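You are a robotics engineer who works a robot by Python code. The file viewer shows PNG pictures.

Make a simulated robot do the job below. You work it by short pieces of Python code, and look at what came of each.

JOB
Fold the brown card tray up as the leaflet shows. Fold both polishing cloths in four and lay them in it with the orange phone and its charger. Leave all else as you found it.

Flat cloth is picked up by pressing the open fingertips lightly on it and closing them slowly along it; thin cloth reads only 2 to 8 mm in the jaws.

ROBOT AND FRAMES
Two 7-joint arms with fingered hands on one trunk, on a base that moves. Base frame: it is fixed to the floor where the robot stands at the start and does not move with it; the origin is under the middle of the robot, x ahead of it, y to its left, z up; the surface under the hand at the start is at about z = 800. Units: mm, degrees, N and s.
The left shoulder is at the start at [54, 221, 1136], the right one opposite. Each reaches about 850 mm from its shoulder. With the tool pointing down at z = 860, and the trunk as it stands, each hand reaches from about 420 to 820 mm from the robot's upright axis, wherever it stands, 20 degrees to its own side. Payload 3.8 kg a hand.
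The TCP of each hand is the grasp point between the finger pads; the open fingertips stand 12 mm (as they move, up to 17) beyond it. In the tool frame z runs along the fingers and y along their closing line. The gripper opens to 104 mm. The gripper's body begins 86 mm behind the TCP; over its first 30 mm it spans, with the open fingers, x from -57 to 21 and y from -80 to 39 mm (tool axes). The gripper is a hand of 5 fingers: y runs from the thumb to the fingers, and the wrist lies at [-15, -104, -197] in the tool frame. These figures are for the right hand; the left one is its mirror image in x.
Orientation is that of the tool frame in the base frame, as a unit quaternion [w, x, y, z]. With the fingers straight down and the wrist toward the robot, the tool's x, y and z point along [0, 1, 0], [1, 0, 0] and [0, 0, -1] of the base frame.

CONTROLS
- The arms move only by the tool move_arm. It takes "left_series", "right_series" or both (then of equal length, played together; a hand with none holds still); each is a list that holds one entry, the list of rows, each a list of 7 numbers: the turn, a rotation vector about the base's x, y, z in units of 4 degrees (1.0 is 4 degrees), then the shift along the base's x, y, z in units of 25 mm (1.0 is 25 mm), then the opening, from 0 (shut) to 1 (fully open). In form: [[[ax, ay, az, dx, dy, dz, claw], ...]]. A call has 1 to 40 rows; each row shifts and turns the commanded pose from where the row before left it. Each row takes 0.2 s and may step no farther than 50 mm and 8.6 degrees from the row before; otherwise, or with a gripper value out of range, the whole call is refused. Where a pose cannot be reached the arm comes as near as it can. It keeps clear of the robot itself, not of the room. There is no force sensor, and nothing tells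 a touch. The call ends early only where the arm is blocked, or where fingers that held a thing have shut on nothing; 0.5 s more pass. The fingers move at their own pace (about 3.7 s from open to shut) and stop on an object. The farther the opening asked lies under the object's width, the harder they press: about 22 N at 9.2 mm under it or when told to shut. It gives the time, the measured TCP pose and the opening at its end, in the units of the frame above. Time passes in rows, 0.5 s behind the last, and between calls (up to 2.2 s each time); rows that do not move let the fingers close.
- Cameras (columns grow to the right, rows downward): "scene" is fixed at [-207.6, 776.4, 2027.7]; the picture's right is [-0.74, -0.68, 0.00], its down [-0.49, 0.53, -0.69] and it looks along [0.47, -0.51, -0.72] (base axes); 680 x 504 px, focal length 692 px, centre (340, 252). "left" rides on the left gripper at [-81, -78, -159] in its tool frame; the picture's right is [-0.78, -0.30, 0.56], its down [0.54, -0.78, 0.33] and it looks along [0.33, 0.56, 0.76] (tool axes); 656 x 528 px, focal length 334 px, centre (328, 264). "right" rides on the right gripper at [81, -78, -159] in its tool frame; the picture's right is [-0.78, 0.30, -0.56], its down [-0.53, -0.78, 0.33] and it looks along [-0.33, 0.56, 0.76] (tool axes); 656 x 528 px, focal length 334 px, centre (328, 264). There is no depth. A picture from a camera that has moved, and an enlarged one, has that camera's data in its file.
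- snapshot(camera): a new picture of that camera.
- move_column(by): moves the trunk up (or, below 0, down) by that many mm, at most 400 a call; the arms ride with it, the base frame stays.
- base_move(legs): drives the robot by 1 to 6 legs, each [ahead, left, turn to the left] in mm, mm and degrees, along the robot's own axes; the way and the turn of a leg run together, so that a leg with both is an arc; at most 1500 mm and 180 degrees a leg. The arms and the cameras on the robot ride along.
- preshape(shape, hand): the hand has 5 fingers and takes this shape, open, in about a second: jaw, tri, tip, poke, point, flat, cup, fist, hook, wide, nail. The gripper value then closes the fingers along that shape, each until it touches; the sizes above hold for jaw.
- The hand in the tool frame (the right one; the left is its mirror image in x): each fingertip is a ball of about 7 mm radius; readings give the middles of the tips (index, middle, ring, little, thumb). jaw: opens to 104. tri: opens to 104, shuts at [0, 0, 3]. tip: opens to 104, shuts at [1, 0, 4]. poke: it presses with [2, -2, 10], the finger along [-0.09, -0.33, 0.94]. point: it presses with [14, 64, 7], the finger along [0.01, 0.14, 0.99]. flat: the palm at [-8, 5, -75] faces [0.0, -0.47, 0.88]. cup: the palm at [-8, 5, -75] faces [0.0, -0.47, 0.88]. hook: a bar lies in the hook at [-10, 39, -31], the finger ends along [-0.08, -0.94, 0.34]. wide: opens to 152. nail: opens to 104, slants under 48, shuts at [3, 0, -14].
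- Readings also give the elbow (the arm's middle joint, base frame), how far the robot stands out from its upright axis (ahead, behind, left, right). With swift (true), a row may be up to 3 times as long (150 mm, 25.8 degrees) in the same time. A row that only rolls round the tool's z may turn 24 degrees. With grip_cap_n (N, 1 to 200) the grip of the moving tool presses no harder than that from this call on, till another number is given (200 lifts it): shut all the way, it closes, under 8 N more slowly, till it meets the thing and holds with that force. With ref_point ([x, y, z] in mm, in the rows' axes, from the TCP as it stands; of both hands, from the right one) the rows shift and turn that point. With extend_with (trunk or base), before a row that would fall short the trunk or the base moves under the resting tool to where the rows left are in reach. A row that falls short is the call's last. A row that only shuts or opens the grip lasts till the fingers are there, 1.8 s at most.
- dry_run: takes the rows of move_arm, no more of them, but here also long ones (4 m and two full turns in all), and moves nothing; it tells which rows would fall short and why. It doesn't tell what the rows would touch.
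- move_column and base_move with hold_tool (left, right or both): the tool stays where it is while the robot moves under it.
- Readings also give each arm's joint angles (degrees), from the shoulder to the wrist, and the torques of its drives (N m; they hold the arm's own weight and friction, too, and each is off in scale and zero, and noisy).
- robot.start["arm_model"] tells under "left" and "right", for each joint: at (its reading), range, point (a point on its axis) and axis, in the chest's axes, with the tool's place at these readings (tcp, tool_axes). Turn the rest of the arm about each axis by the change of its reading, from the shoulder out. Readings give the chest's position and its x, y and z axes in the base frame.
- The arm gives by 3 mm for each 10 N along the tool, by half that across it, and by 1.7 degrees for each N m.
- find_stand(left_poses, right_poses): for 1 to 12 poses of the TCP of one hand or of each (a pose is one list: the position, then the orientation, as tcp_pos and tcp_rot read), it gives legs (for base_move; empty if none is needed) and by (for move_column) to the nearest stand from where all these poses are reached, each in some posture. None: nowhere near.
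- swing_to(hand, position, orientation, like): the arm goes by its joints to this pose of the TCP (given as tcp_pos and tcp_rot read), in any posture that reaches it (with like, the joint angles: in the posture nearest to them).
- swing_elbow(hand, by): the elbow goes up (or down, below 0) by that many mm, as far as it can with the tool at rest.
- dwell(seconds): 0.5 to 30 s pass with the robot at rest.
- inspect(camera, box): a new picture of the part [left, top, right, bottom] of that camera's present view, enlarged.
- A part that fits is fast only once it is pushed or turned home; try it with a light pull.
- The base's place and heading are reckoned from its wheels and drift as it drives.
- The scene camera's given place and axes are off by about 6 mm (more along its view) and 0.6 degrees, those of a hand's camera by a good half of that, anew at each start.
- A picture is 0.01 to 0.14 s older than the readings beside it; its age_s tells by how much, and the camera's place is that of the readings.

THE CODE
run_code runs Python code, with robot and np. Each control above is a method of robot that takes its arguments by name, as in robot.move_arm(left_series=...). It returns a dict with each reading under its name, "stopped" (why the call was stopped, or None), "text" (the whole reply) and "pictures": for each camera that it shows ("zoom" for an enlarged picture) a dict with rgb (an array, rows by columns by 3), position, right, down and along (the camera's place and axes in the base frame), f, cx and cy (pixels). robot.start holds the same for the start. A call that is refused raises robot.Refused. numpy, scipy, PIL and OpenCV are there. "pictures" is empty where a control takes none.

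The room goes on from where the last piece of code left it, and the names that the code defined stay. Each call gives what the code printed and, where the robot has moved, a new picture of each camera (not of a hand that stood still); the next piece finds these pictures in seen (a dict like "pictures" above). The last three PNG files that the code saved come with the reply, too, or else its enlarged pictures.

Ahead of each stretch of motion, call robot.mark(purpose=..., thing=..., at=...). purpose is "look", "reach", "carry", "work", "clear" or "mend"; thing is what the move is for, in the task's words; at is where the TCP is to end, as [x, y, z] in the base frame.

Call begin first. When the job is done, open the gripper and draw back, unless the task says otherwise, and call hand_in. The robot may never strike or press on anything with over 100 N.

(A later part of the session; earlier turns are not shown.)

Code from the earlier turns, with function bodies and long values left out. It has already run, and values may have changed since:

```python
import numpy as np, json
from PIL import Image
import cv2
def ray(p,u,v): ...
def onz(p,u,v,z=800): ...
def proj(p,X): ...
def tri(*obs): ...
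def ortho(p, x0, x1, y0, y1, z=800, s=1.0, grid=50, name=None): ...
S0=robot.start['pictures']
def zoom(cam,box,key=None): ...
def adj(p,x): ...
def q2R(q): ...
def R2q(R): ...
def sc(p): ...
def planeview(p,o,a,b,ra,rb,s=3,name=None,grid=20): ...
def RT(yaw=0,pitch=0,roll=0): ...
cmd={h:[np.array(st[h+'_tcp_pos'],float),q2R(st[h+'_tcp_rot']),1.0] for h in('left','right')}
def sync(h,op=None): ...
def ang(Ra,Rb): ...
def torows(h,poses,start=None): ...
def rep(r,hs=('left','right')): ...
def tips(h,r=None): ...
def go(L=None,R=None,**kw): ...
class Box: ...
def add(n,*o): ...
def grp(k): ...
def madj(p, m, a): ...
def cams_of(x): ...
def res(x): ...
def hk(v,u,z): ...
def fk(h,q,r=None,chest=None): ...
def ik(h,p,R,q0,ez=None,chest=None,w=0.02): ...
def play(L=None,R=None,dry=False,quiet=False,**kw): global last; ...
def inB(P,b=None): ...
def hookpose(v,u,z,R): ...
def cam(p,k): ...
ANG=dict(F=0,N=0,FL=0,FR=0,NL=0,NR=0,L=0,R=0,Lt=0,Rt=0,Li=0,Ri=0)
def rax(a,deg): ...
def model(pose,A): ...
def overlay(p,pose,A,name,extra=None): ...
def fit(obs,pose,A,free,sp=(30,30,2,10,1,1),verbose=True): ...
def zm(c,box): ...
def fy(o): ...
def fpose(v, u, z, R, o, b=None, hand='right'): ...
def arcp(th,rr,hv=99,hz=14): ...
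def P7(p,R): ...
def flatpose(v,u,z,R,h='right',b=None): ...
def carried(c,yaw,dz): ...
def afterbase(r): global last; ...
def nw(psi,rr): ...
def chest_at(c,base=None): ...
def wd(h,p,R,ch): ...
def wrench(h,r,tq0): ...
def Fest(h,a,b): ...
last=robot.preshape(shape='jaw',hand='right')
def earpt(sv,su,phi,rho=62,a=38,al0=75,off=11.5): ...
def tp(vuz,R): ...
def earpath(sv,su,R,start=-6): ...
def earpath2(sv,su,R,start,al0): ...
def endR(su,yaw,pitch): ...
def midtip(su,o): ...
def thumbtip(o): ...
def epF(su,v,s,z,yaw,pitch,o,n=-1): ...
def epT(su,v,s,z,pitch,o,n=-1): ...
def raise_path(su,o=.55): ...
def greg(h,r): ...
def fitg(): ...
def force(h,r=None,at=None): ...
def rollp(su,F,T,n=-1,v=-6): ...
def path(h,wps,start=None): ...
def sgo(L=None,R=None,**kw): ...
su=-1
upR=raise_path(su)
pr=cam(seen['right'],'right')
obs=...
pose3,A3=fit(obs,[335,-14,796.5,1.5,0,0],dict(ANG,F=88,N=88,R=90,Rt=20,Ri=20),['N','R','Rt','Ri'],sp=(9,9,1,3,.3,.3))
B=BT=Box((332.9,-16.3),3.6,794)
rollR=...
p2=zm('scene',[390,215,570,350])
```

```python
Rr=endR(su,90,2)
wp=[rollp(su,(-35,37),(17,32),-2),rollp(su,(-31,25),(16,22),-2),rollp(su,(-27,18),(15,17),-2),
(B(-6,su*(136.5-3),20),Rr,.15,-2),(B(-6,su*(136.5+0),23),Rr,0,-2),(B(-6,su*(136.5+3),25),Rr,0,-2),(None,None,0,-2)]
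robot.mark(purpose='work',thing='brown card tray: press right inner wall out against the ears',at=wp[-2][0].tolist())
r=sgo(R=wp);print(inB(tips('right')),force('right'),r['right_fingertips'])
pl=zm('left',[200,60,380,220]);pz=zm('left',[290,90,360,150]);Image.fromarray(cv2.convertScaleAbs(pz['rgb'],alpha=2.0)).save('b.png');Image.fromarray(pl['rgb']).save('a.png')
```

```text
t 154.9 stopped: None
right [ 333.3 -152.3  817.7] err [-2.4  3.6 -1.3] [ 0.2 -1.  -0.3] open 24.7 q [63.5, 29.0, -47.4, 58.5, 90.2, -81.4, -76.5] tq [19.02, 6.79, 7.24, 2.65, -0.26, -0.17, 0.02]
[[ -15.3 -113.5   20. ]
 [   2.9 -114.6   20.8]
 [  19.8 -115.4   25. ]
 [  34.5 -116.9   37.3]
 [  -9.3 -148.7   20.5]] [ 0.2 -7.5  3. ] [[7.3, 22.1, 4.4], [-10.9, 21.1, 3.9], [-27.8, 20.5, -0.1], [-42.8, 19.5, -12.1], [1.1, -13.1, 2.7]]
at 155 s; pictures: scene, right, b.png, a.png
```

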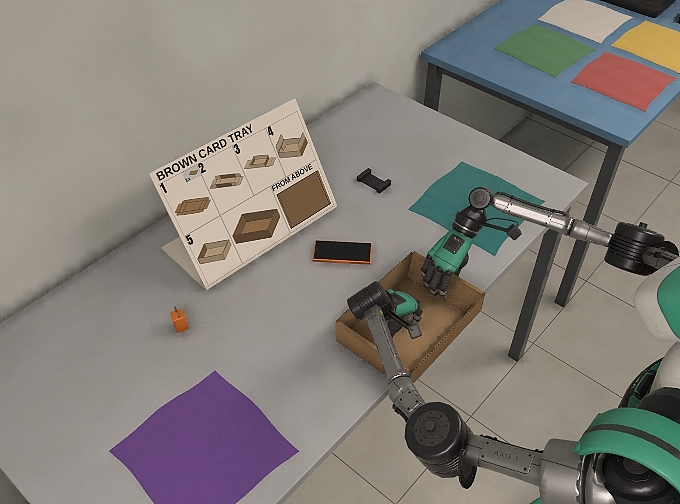

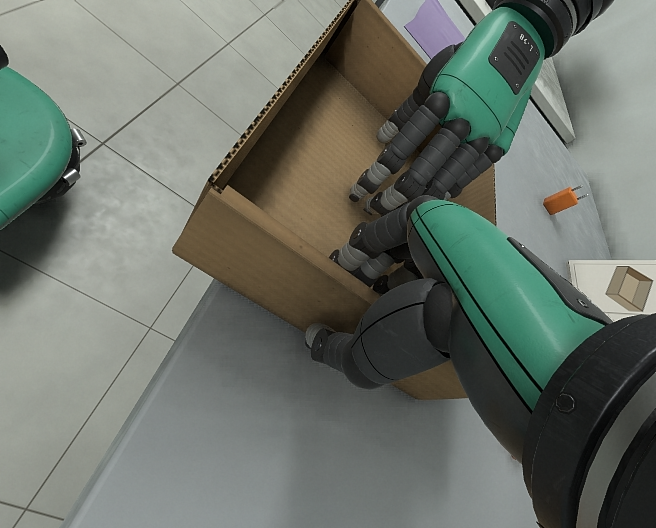

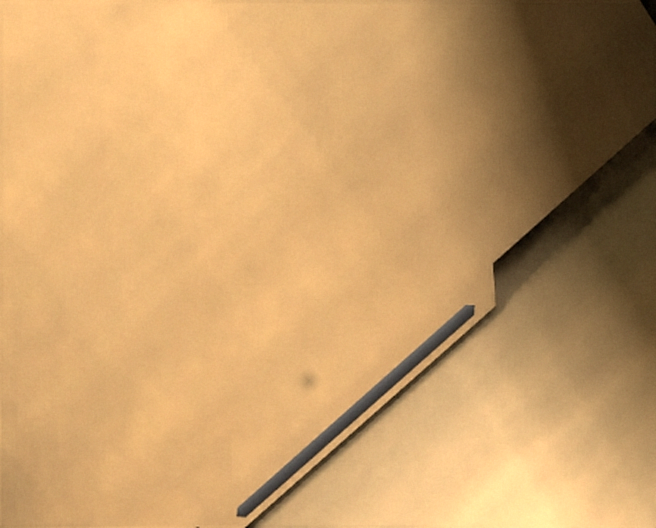

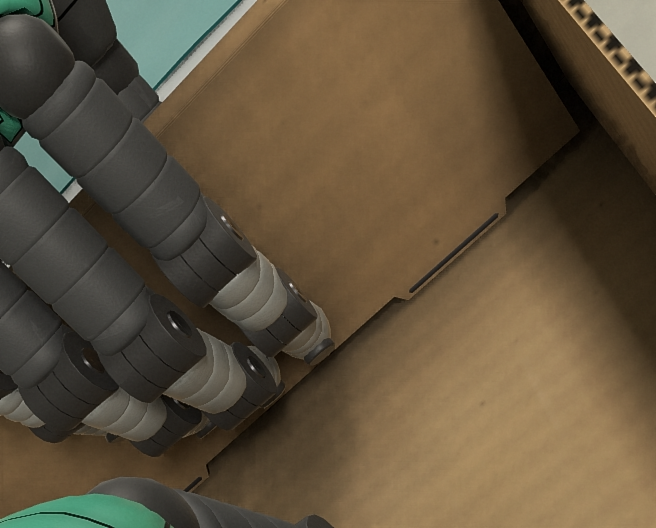

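```python
Rr2=endR(su,90,12)
wp=[(B(-6,su*(136.5+6),28),Rr2,0,-4),(None,None,0,-2)]
r=sgo(R=wp,L=[(cmd['left'][0]-[0,0,5],None,None,-2)]);print(inB(tips('right')),force('right'),r['right_fingertips'])
pl=zm('left',[200,60,380,220]);pz=zm('left',[290,90,360,150]);Image.fromarray(cv2.convertScaleAbs(pz['rgb'],alpha=2.0)).save('b.png');Image.fromarray(pl['rgb']).save('a.png')
```

```text
t 156.6 stopped: None
left [328.   15.8 809.6] err [ 2.9 -4.1 18.6] [-0.3 -0.6  0.1] open 81.3 q [73.9, 17.1, -70.0, 54.7, -82.9, 66.6, 115.9] tq [0.37, 3.2, -4.32, -3.0, -1.9, 1.1, -0.42]
right [ 332.9 -158.6  817.1] err [-3.   0.3 -4.9] [-0.3 -0.5 -0.7] open 13.8 q [61.3, 28.6, -42.3, 53.2, 96.9, -82.7, -83.8] tq [21.91, 4.09, 8.47, 5.69, 1.91, -0.05, 0.14]
[[ -14.9 -129.8   22.5]
 [   2.3 -129.2   22.3]
 [  18.1 -127.6   26.9]
 [  34.2 -129.5   39.6]
 [  -8.4 -147.6   21. ]] [-0.7 -2.8  9.3] [[6.1, 11.8, 3.0], [-11.1, 12.5, 3.5], [-26.9, 15.2, -0.5], [-43.2, 16.0, -13.1], [-0.6, -5.8, 0.9]]
at 157 s; pictures: scene, right, b.png, a.png
```

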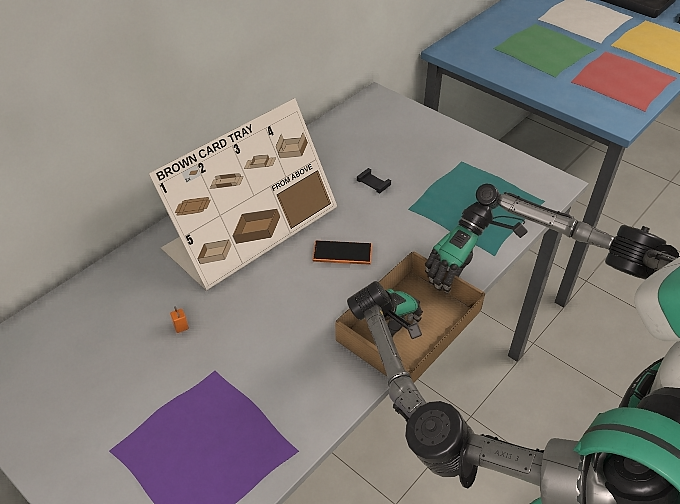

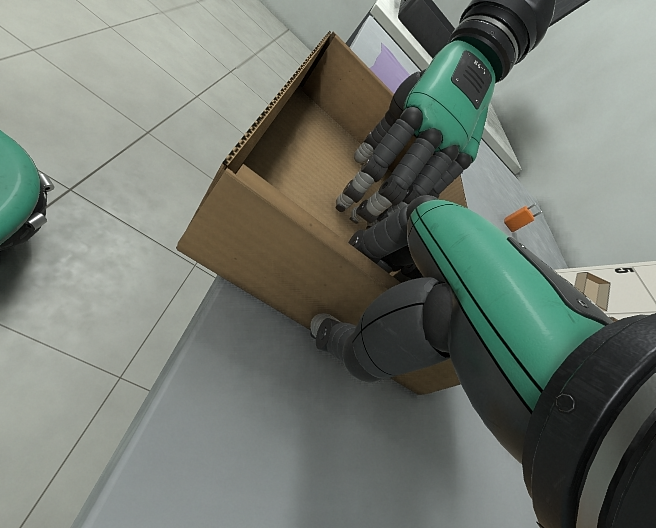

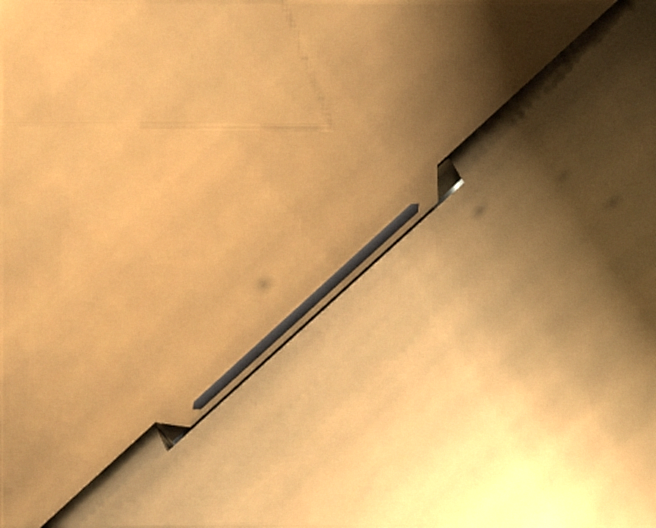

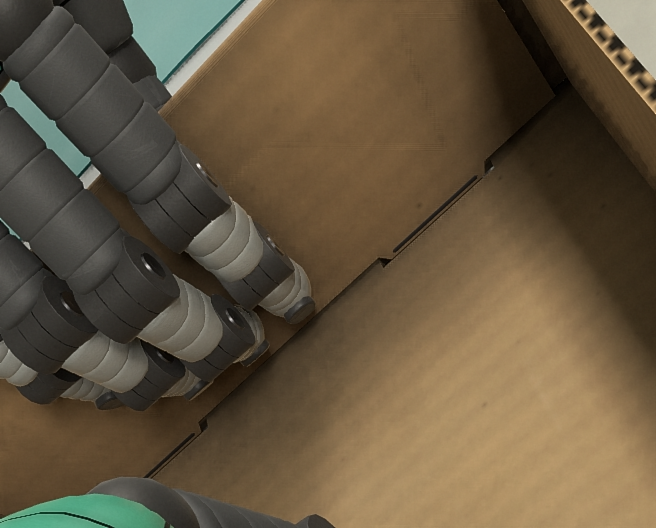

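```python
Rr0=endR(su,90,0)
wp=[(B(-6,su*(136.5+6),9),Rr0,0,-4),(None,None,0,-1)]
robot.mark(purpose='work',thing='brown card tray: draw right inner wall down into its slots',at=wp[0][0].tolist())
r=sgo(R=wp);print(inB(tips('right')),force('right'),r['right_fingertips'])
pl=zm('left',[200,60,380,220]);pz=zm('left',[290,90,360,150]);Image.fromarray(cv2.convertScaleAbs(pz['rgb'],alpha=2.0)).save('b.png');Image.fromarray(pl['rgb']).save('a.png')
```

```text
t 158.0 stopped: None
right [ 333.7 -157.9  814.8] err [-2.2  1.  11.8] [ 0.7 -1.6 -0.5] open 12.9 q [64.5, 29.5, -49.7, 58.1, 90.4, -80.3, -76.6] tq [8.63, 2.51, 1.46, 0.51, -1.03, 0.72, -0.26]
[[ -14.  -129.5   17.8]
 [   3.6 -128.3   19.2]
 [  19.9 -128.    21.8]
 [  34.8 -127.5   35.4]
 [  -9.4 -147.4   20.3]] [  3.4   1.3 -17.9] [[6.1, 11.8, 3.0], [-11.5, 13.2, 2.1], [-27.9, 13.6, -0.1], [-43.1, 14.4, -13.2], [1.2, -6.0, 0.4]]
at 158 s; pictures: scene, right, b.png, a.png
```

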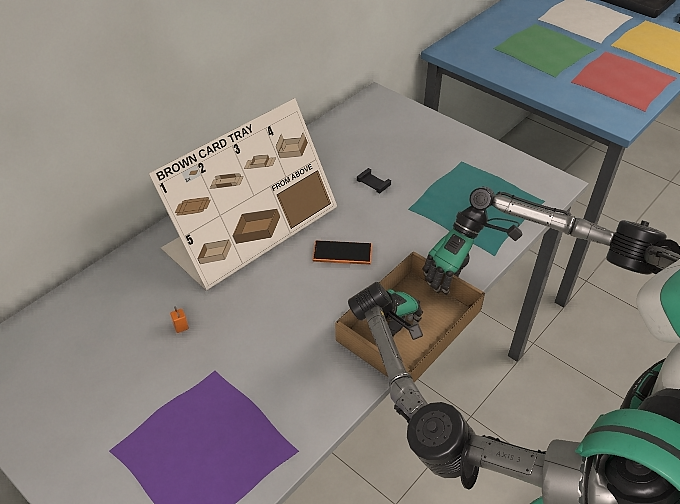

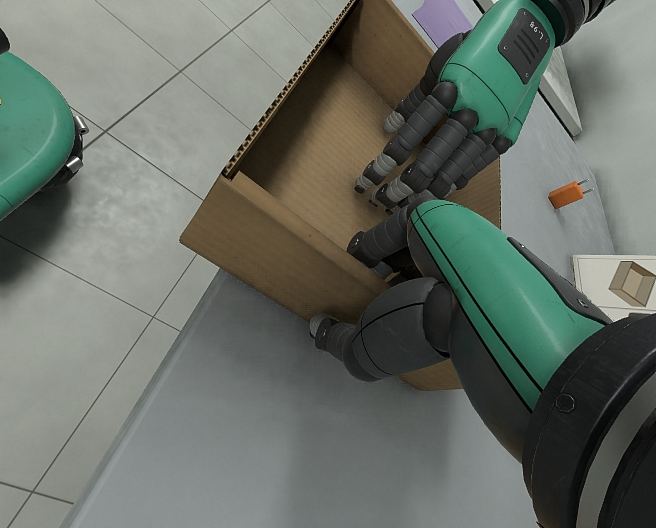

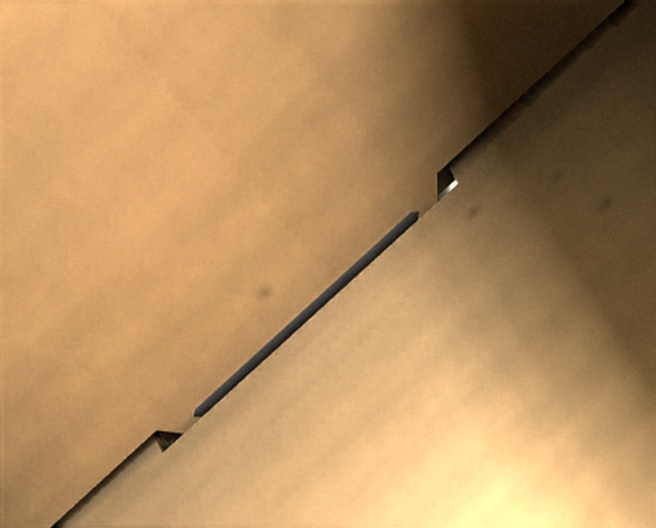

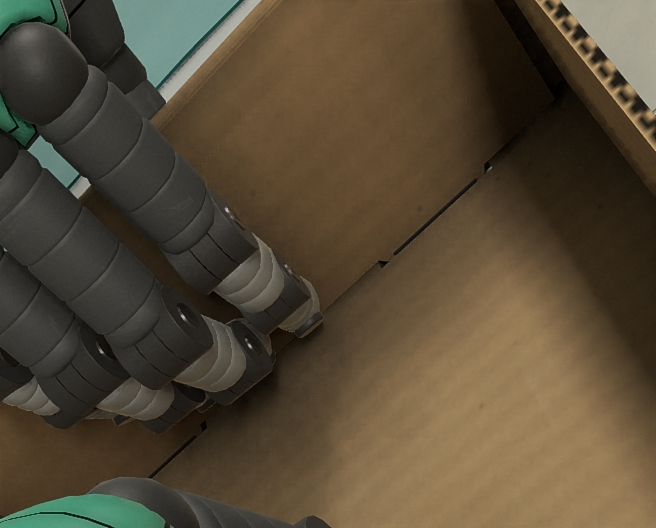

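```python
wp=[(B(-6,su*(136.5+4),19),Rr0,0,-1),(B(-6,su*(136.5+4),21),Rr0,.27,-4),(B(-6,su*(136.5+6),55),Rr0,.33,-1),epF(su,5,-17,88,90,0,.36,-1),epF(su,5,2,88,90,0,.36,-1)]
robot.mark(purpose='reach',thing='brown card tray: top of the right inner wall',at=wp[-1][0].tolist())
r=sgo(R=wp);print(inB(tips('right')))
pr=zm('right',[96,220,386,450]);p2=zm('scene',[400,240,520,330]);pl=zm('left',[130,0,430,240])
```

```text
t 161.2 stopped: None
right [ 334.6 -180.7  886. ] err [-2.6  0.1  0. ] [ 0.3 -1.  -0.6] open 37.9 q [68.9, 33.2, -46.6, 62.9, 91.5, -87.9, -71.6] tq [18.06, 1.64, 6.3, 3.55, 0.71, 0.26, 0.03]
[[ -14.5 -138.    88. ]
 [   1.6 -138.6   88.2]
 [  20.5 -138.8   92.7]
 [  34.2 -136.7  105.8]
 [  -8.7 -191.2   89.6]]
at 161 s; pictures: scene, right, 302_zoom.png, 303_zoom.png, 304_zoom.png
```

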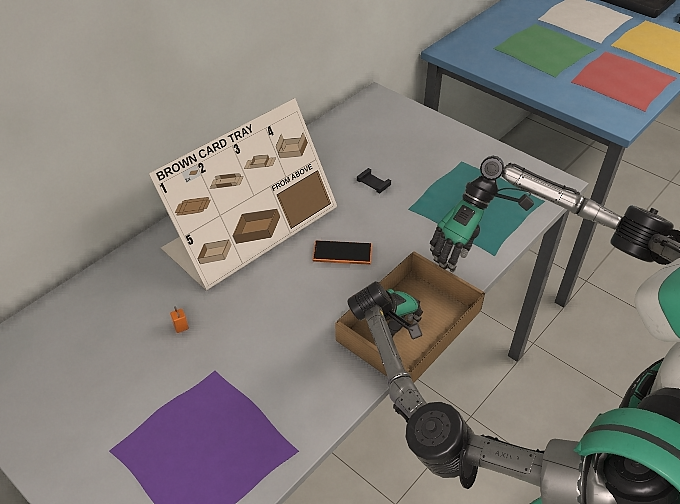

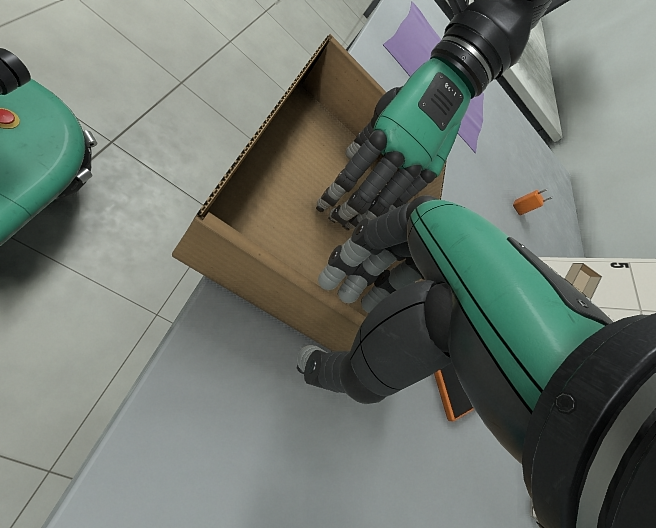

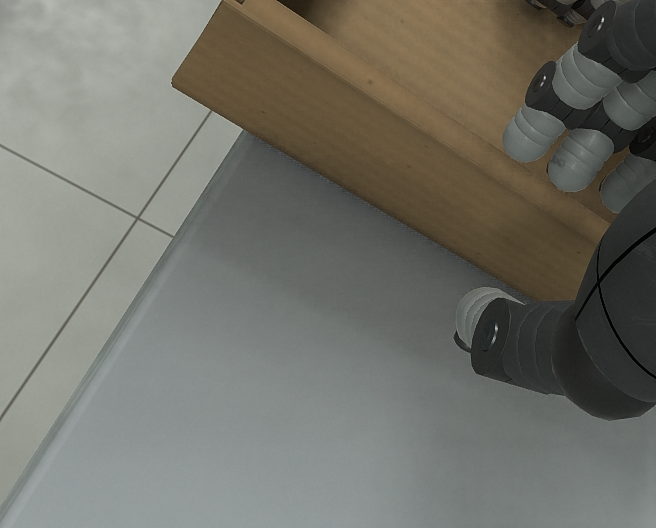

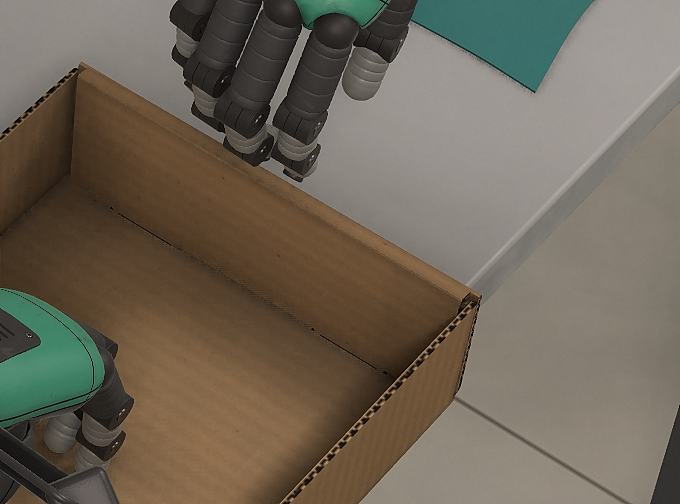

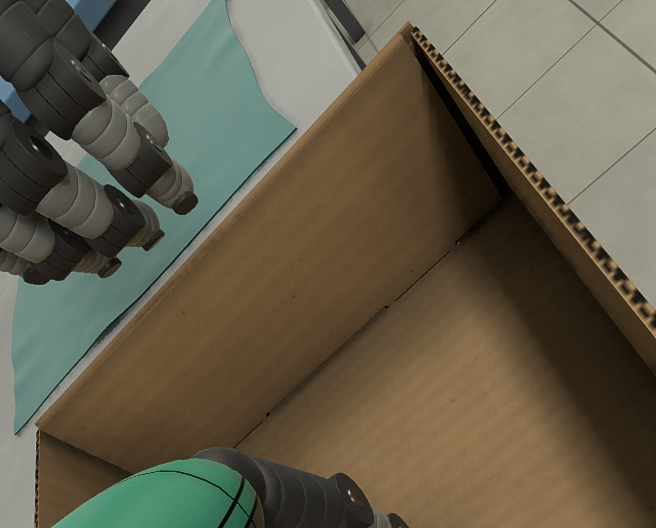

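```python
print(inB(onz(pr,330,35,794+71)),inB(onz(pr,480,135,794+71)))
wp=[epF(su,5,2,80,90,0,.36,-1),epF(su,5,2,59,90,0,.36,-4)]
robot.mark(purpose='work',thing='brown card tray: press top of right inner wall down till the tabs click',at=wp[-1][0].tolist())
r=sgo(R=wp);print(inB(tips('right')),force('right'))
p2=zm('scene',[400,240,520,330]);pl=zm('left',[130,0,430,240])
```

```text
[[ -72.7 -133.9   71. ]] [[ -21.1 -134.4   71. ]]
t 162.7 stopped: None
right [ 335.2 -177.4  872.8] err [-2.   3.4 15.8] [ 1.9 -1.3 -0.5] open 38.2 q [67.5, 32.3, -46.0, 60.9, 91.9, -86.6, -74.0] tq [3.69, 3.12, -2.24, -1.11, -2.77, -0.23, -0.44]
[[ -13.5 -136.2   77. ]
 [   3.1 -136.6   76.2]
 [  21.2 -135.5   80.4]
 [  34.9 -133.8   93.6]
 [  -7.8 -188.    75.7]] [  1.8  -1.  -27.5]
at 163 s; pictures: scene, right, 308_zoom.png, 309_zoom.png
```

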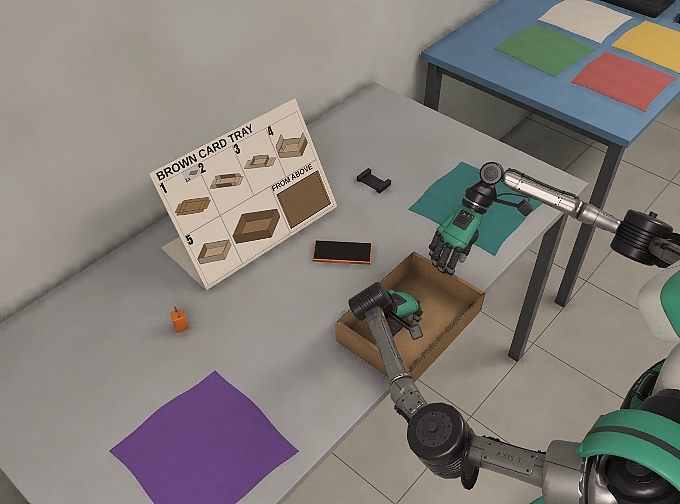

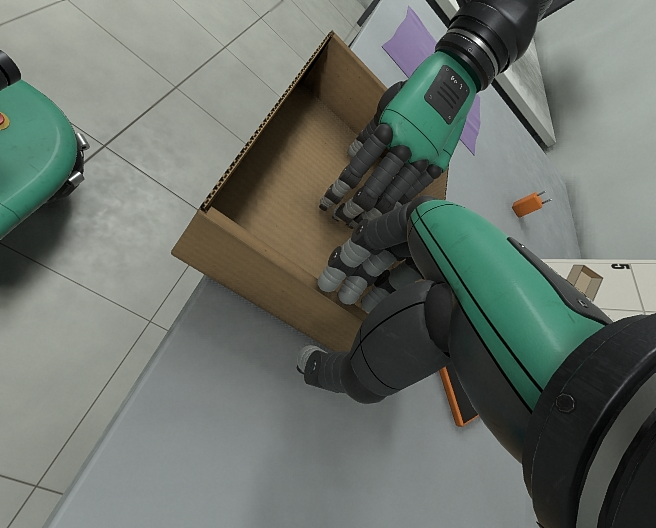

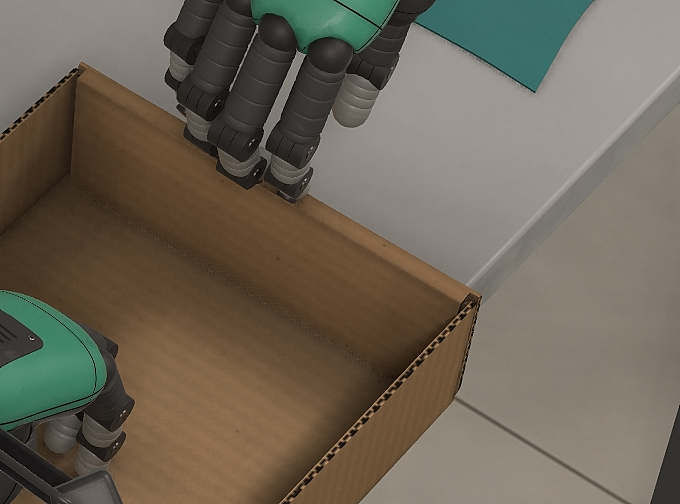

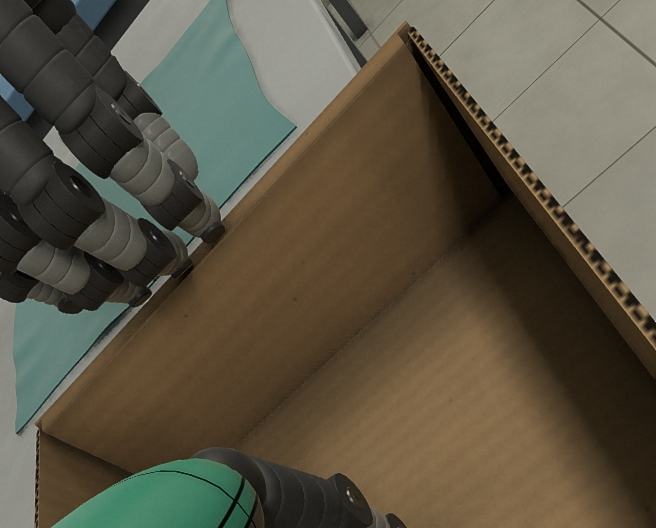

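```python
wR=[epF(su,5,2,110,90,0,.4,-2),([300,-260,960],RT(60,0),.45,-4)]
wL=[(B(-3,42,23),RT(-88),.8,-3)]
robot.mark(purpose='clear',thing='brown card tray: right end wall',at=[300,-260,960])
r=sgo(R=wR,L=wL);print(inB(tips('left')))
robot.mark(purpose='carry',thing='brown card tray: slide fully onto the table',at=(cmd['left'][0]+[110,3,0]).tolist())
afterbase(robot.base_move(legs=[[110,0,0]]))
p2=zm('scene',[280,210,520,390])
```

```text
t 165.4 stopped: None
left [325.9  26.1 818.1] err [-1.4  0.7  1.1] [ 0.3 -0.1 -0.1] open 83.1 q [74.3, 19.5, -70.1, 58.0, -83.0, 67.6, 118.2] tq [12.35, -2.03, 6.76, 3.06, 0.4, -0.48, 0.03]
right [ 297.3 -260.2  960.4] err [-2.7 -0.2  0.4] [-0.  -0.6 -0.7] open 46.2 q [60.1, 57.2, -37.6, 92.8, 90.6, -77.4, -33.4] tq [12.96, 5.15, 7.96, 2.53, 0.46, 0.69, -0.02]
[[-11.4  -5.9  20.1]
 [  5.2  -5.5  19.7]
 [ 22.   -6.6  23.5]
 [ 36.9  -6.9  39.3]
 [ -2.7  92.1  21. ]]
None [-146.7, -12.5, 1.7] [434.1, 29.5, 818.6] [406.5, -256.6, 960.3] [-137.4, -10.9, 1153.6]
at 172 s; pictures: scene, right, left, 314_zoom.png
```

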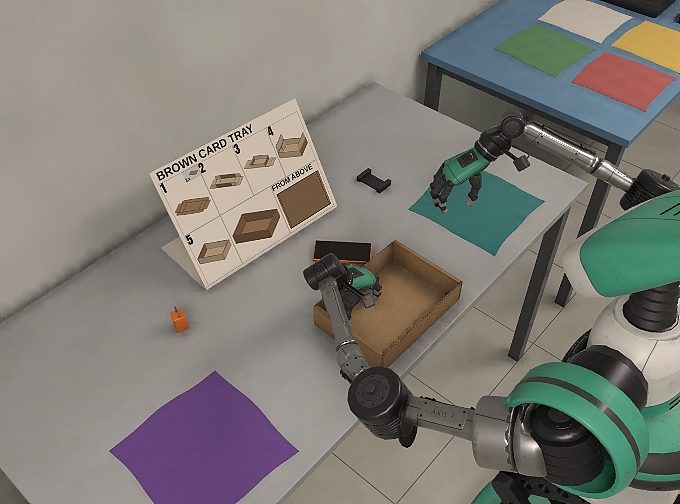

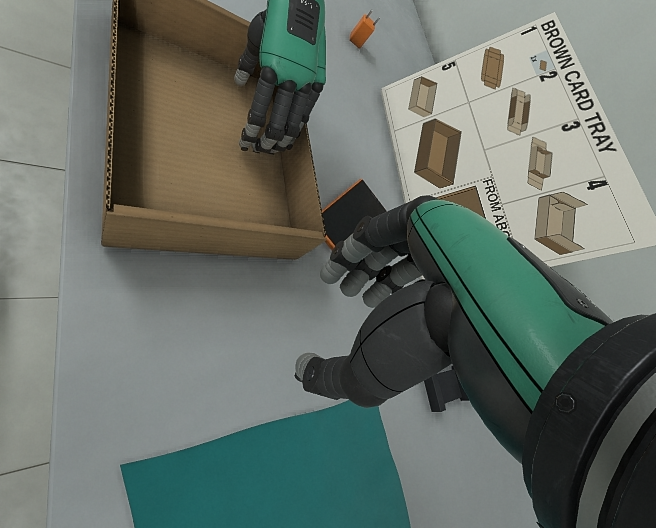

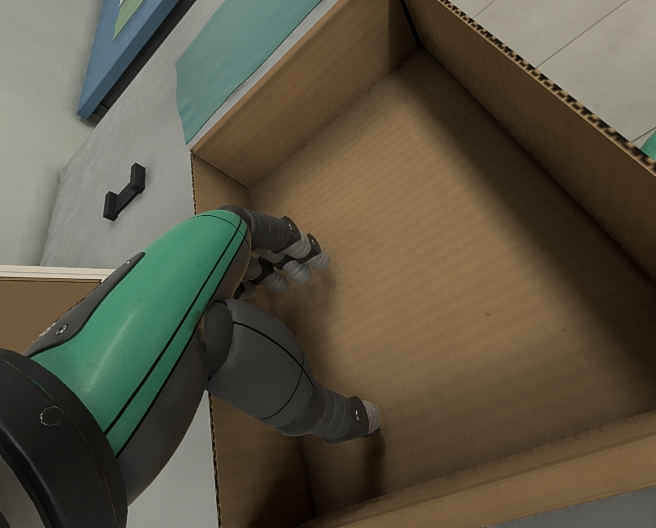

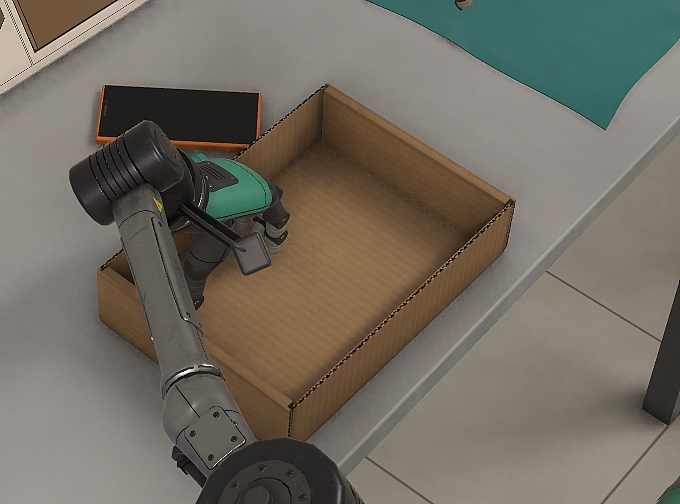

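```python
ps=zm('scene',[395,145,565,271]);
for n,uv in[('FR',(326,86)),('NR',(513,203)),('NL',(290,407)),('FL',(99,272))]: print(n,onz(p2,*uv,794+66).round())
ortho(cam(S0['right'],'right'),280,640,-640,-280,795,2.4,20,'a.png')
Image.fromarray(ps['rgb']).save('b.png')
```

```text
FR [ 493. -151.  860.]
NR [ 299. -153.  860.]
NL [299. 119. 860.]
FL [489. 125. 860.]
at 172 s; pictures: a.png, b.png
```

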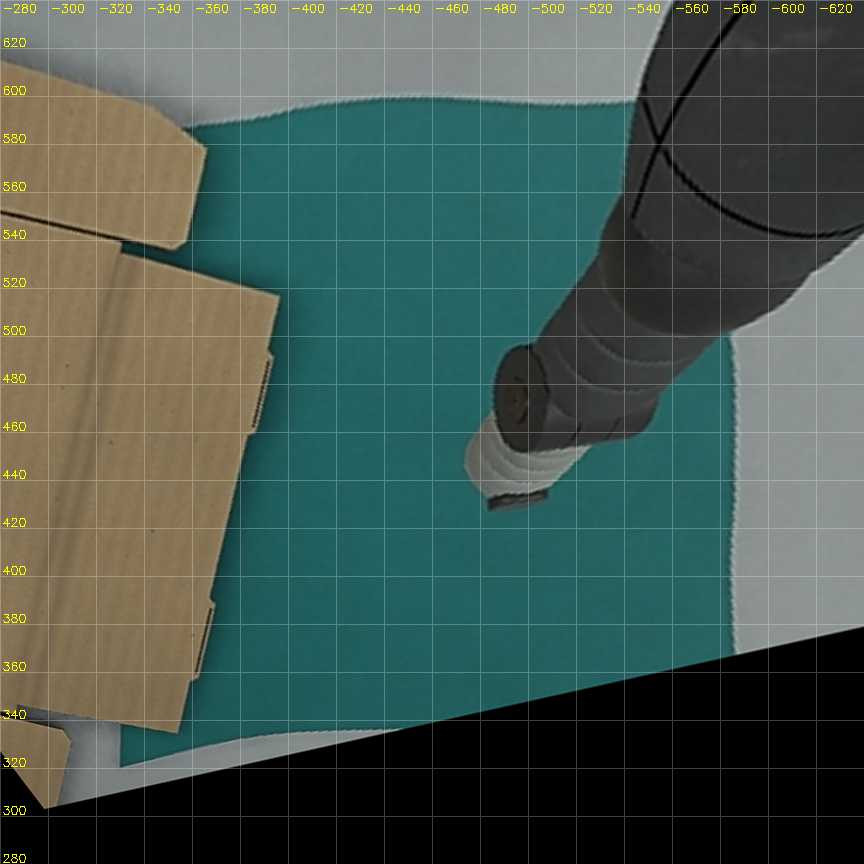

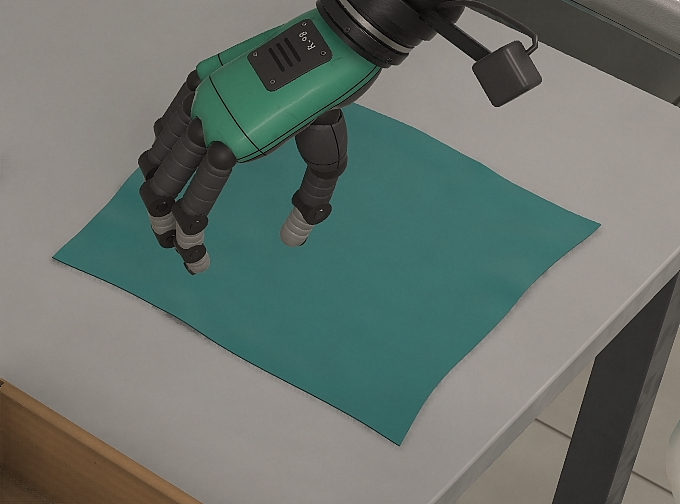

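```python
TRAY=Box((395,-15),0.7,794)
cmd['left'][2]=.8;cmd['right'][2]=.45
robot.mark(purpose='clear',thing='brown card tray',at=[319,126,920])
r=sgo(L=[([422,29,860],None,None,-1),([405,35,905],RT(-80),.7,-1),([319,126,920],RT(-28),.4,-7)],R=[([327,-124,920],RT(32),.4,-9)])
robot.mark(purpose='reach',thing='teal polishing cloth',at=[355,-575,920])
afterbase(robot.base_move(legs=[[24,-445,1.0]]))
```

```text
t 174.9 stopped: None
left [319.4 126.1 920.1] err [0.4 0.1 0.1] [-0.4 -0.4  0.3] open 42.2 q [25.6, 6.8, -8.8, 125.3, -158.0, 103.9, 172.5] tq [7.58, -0.83, 1.01, 5.18, -0.07, -1.04, 0.0]
right [ 328.  -124.4  919.2] err [ 1.  -0.4 -0.8] [ 0.1 -0.2 -0.2] open 42.7 q [52.5, 54.4, -46.0, 125.0, 54.5, -74.0, 27.7] tq [11.09, 3.86, 7.19, 2.45, -0.26, 0.86, -0.08]
None [-103.6, -459.4, 3.2] [359.2, -311.9, 919.1] [373.8, -562.0, 919.5] [-93.6, -460.0, 1153.3]
at 178 s; pictures: scene, right, left
```

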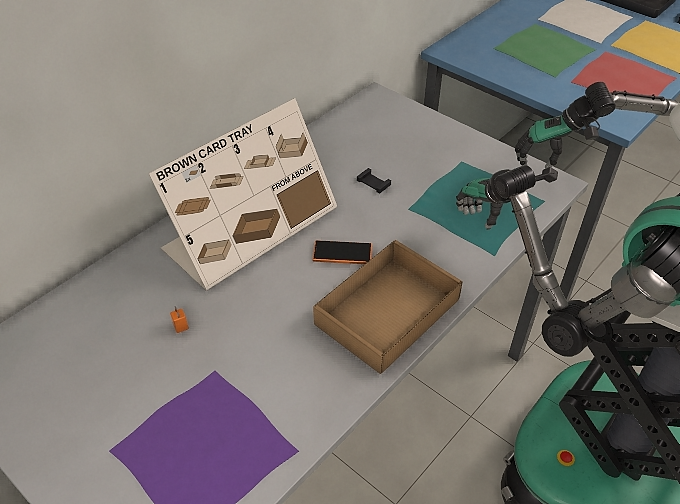

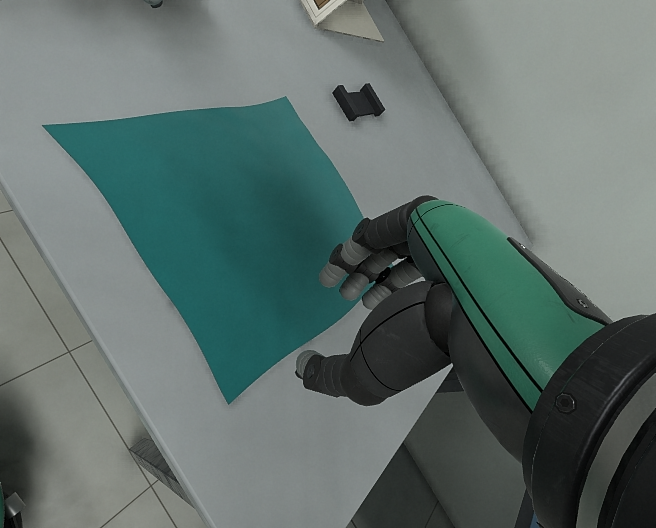

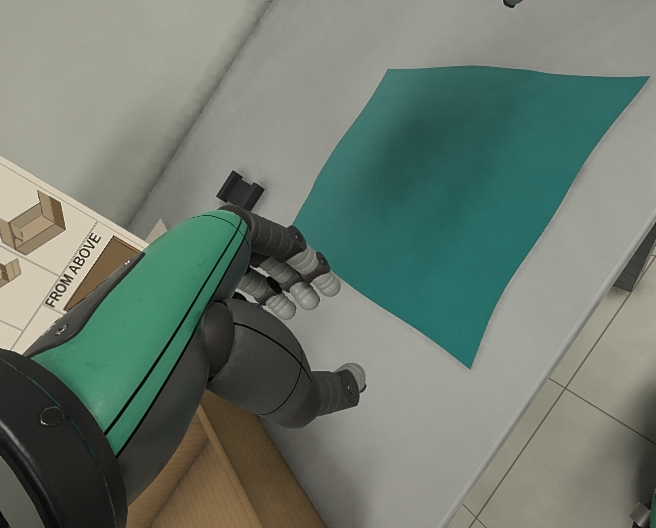

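```python
pr=cam(seen['right'],'right');pl=cam(seen['left'],'left');ps=cam(seen['scene'],'scene')
print('NL',tri((pr,42,125),(pl,471,369)),onz(pr,42,125,796).round(),onz(pl,471,369,796).round())
print('NR',tri((pr,229,405),(pl,650,76)),onz(pr,229,405,796).round(),onz(pl,650,76,796).round())
print('FL',onz(pr,286,96,796).round(),'FR',onz(pl,388,69,796).round())
print('scene',[onz(ps,*uv,796).round()[:2] for uv in[(495,256),(545,201),(408,209),(463,162)]])
ortho(pr,280,640,-640,-280,796,2,20,'a.png');ortho(pl,280,640,-640,-280,796,2,20,'b.png')
```

```text
NL (array([ 316. , -333.1,  797.5]), [0.5, 0.5]) [ 317. -332.  796.] [ 316. -333.  796.]
NR (array([ 335.8, -590.7,  799.9]), [1.3, 1.3]) [ 338. -591.  796.] [ 336. -594.  796.]
FL [ 578. -315.  796.] FR [ 597. -575.  796.]
scene [array([ 319., -330.]), array([ 338., -588.]), array([ 582., -314.]), array([ 594., -571.])]
at 178 s; pictures: a.png, b.png
```

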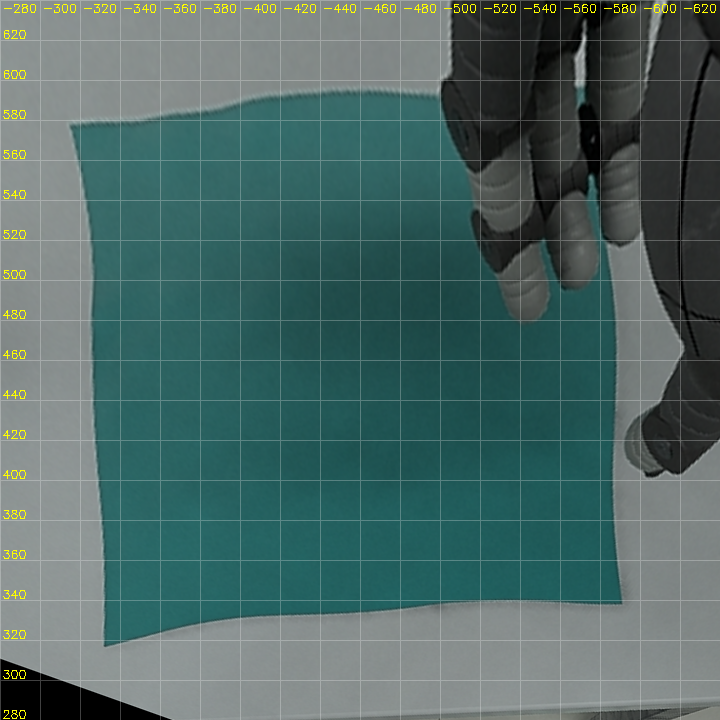

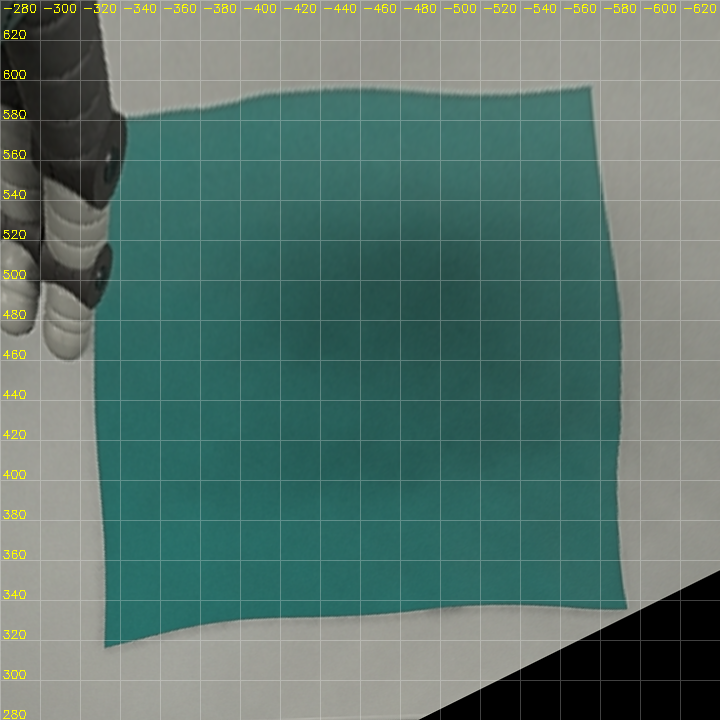

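```python
CL=Box((457.3,-453.5),3.9,794)
RL=RT(3.9-10,0,-6);RR=RT(3.9+10,0,6)
print((RL@np.array([-81,-78,-159.])).round(),(RR@np.array([81,-78,-159.])).round())
def both(v,z,o,n,pit=0,du=98):
    return (CL(v,du,z),RT(3.9-10,pit,-6),o,n),(CL(v,-du,z),RT(3.9+10,pit,6),o,n)
seq=[both(0,50,.33,-5),both(0,14,.33,-3),both(0,160,0,-5),both(-40,150,0,-2),both(70,20,0,-5,-30)]
go(L=[s[0] for s in seq],R=[s[1] for s in seq],dry=True)
for q0 in(last['left_joint angles'],[52,50,-46,125,50,-74,27]):
    q=np.array(q0,float)
    for s in seq:
        q,e,ea,el=ik('left',s[0][0],s[0][1],q);print(q.round(),round(e,1),round(ea,1),el.round())
```

```text
[-84. -55. 167.] [-91.  43. 167.]
left hand would fall short: row 2, 3, 4, 5, 12, 14, 15 (row 2: joint 5, 7 at its end (1 is at the shoulder); short by 22.0 mm and 4.0 degrees; another posture of the arm reaches the last pose; with extend_with the robot looks for a place from which the rows are in reach)
left fingertips at the last pose, as now bent (base frame): [[542.0, -360.0, 798.0], [544.0, -344.0, 796.0], [548.0, -327.0, 797.0], [558.0, -313.0, 805.0], [494.0, -346.0, 826.0]]
right fingertips at the last pose, as now bent (base frame): [[553.0, -533.0, 798.0], [557.0, -549.0, 796.0], [564.0, -565.0, 797.0], [576.0, -578.0, 806.0], [508.0, -554.0, 826.0]]
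[  27.   -5.   -4.  101. -164.   83.  172.] 10.5 12.4 [  59. -257.  884.]
[  25.   -4.   -5.   98. -164.   78.  172.] 9.5 11.5 [  46. -255.  878.]
[  39.   -7.   -2.  105. -164.   99.  172.] 13.8 15.1 [ 111. -265.  917.]
[  32.   -8.   -2.  114. -164.  101.  172.] 15.1 15.6 [  79. -271.  895.]
[  86.   -9.   -7.    2. -164.   74.  172.] 5.5 6.8 [ 223. -269. 1116.]
[ 52.  33. -51. 102.  33. -73.  44.] 0.0 0.0 [116. -87. 975.]
[ 49.  33. -53.  99.  31. -68.  44.] 0.0 0.0 [108. -89. 965.]
[ 62.  32. -47. 105.  42. -86.  44.] 0.0 0.0 [ 147.  -89. 1012.]
[ 58.  35. -47. 115.  41. -88.  48.] 0.0 0.0 [ 129.  -74. 1002.]
[ 76.   1. -47.  29.  48. -81.  11.] 0.1 0.0 [ 213. -238. 1059.]
at 178 s; pictures: scene
```

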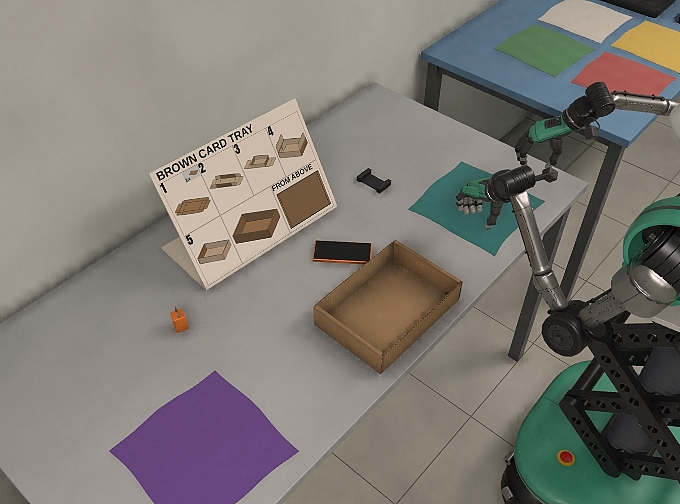

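```python
qa=np.array(last['left_joint angles']);pt_=CL(0,98,130)
qb,e,ea,el=ik('left',pt_,RL,np.array([52,33,-51,102,33,-73,44.]));print(qb.round())
for t in np.linspace(0,1,11):
    p,R,Ps,_=fk('left',qa+(qb-qa)*t);print(round(t,1),p.round(),'cam',(p+R@[-81,-78,-159]).round(),'wrist',(p+R@[15,-104,-197]).round(),'elbow',Ps[3].round())
```

```text
[ 59.  32. -48. 105.  39. -83.  44.]
0.0 [ 359. -312.  920.] cam [ 253. -349. 1079.] wrist [ 272. -251. 1116.] elbow [  48. -200.  880.]
0.1 [ 386. -394.  974.] cam [ 234. -355. 1089.] wrist [ 281. -265. 1123.] elbow [  61. -188.  889.]
0.2 [ 384. -463. 1046.] cam [ 227. -360. 1098.] wrist [ 289. -278. 1127.] elbow [  74. -177.  898.]
0.3 [ 372. -499. 1126.] cam [ 228. -369. 1111.] wrist [ 296. -289. 1130.] elbow [  86. -165.  908.]
0.4 [ 376. -500. 1197.] cam [ 236. -382. 1131.] wrist [ 303. -299. 1132.] elbow [  97. -154.  919.]
0.5 [ 407. -477. 1240.] cam [ 253. -393. 1155.] wrist [ 311. -307. 1132.] elbow [ 107. -142.  931.]
0.6 [ 460. -446. 1239.] cam [ 281. -402. 1176.] wrist [ 318. -313. 1131.] elbow [ 116. -131.  944.]
0.7 [ 514. -420. 1190.] cam [ 320. -408. 1182.] wrist [ 326. -316. 1129.] elbow [ 123. -120.  957.]
0.8 [ 540. -400. 1102.] cam [ 356. -413. 1165.] wrist [ 334. -317. 1126.] elbow [ 129. -109.  971.]
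0.9 [ 518. -381. 1002.] cam [ 375. -416. 1129.] wrist [ 342. -314. 1122.] elbow [134. -98. 985.]
1.0 [ 451. -356.  924.] cam [ 366. -411. 1091.] wrist [ 351. -309. 1118.] elbow [ 138.  -88. 1000.]
at 178 s; pictures: none, as the robot has not moved
```

```python
robot.mark(purpose='reach',thing='teal polishing cloth: centre line, left side',at=pt_.tolist())
try:
    r=robot.swing_to(hand='left',position=pt_.tolist(),orientation=R2q(RL),like=[float(a) for a in qb]);afterbase(r);rep(r)
except robot.Refused as e: print(e)
```

```text
None [-103.7, -459.2, 3.2] [450.0, -356.4, 924.3] [373.8, -561.5, 919.6] [-93.4, -459.1, 1153.8]
t 183.1 stopped: None
left [ 450.  -356.4  924.3] err [0. 0. 0.] [0. 0. 0.] open 42.8 q [58.2, 31.6, -46.9, 105.3, 38.7, -83.5, 43.3] tq [9.87, 0.46, 6.31, 4.04, -0.28, 1.06, 0.06]
right [ 373.8 -561.5  919.6] err [0. 0. 0.] [0. 0. 0.] open 42.7 q [52.5, 54.5, -46.0, 125.0, 54.6, -74.1, 27.7] tq [11.34, 3.69, 7.31, 2.5, -0.27, 0.68, -0.01]
at 183 s; pictures: scene, left
```

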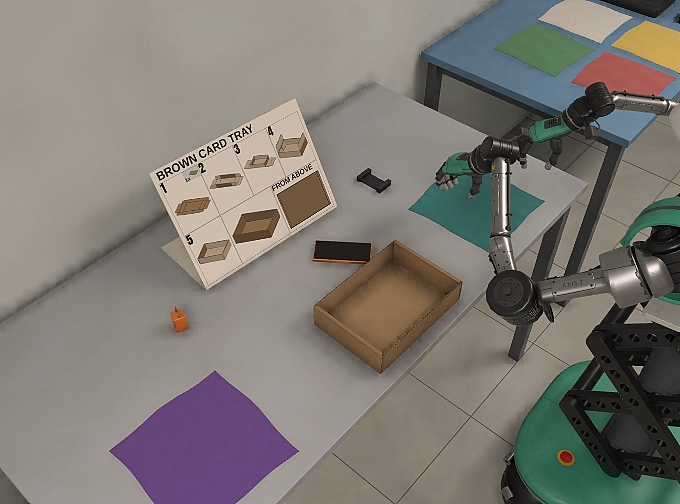

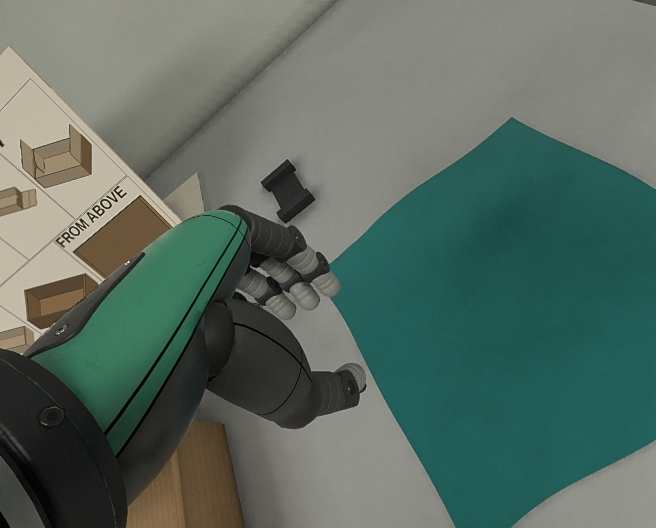

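```python
from PIL import Image
import inspect as _i
for k in ['scene','left','right']:
    r=robot.snapshot(camera=k)
    Image.fromarray(r['pictures'][k]['rgb']).save(k+'.png')
print(r['text'][:3000])
print(cmd)
```

```text
taken
{'left': [array([ 450. , -356.4,  924.3]), array([[ 0.10535991,  0.99435536, -0.01251811],
       [ 0.9890564 , -0.10608922, -0.1025306 ],
       [-0.10327988, -0.0015785 , -0.99465108]]), 0.4], 'right': [array([ 373.8, -561.5,  919.6]), array([[-5.47290297e-01,  8.36942307e-01,  9.51070804e-04],
       [ 8.36942307e-01,  5.47288299e-01,  1.75828216e-03],
       [ 9.51070804e-04,  1.75828216e-03, -9.99998002e-01]]), 0.4]}
at 183 s; pictures: scene.png, left.png, right.png
```

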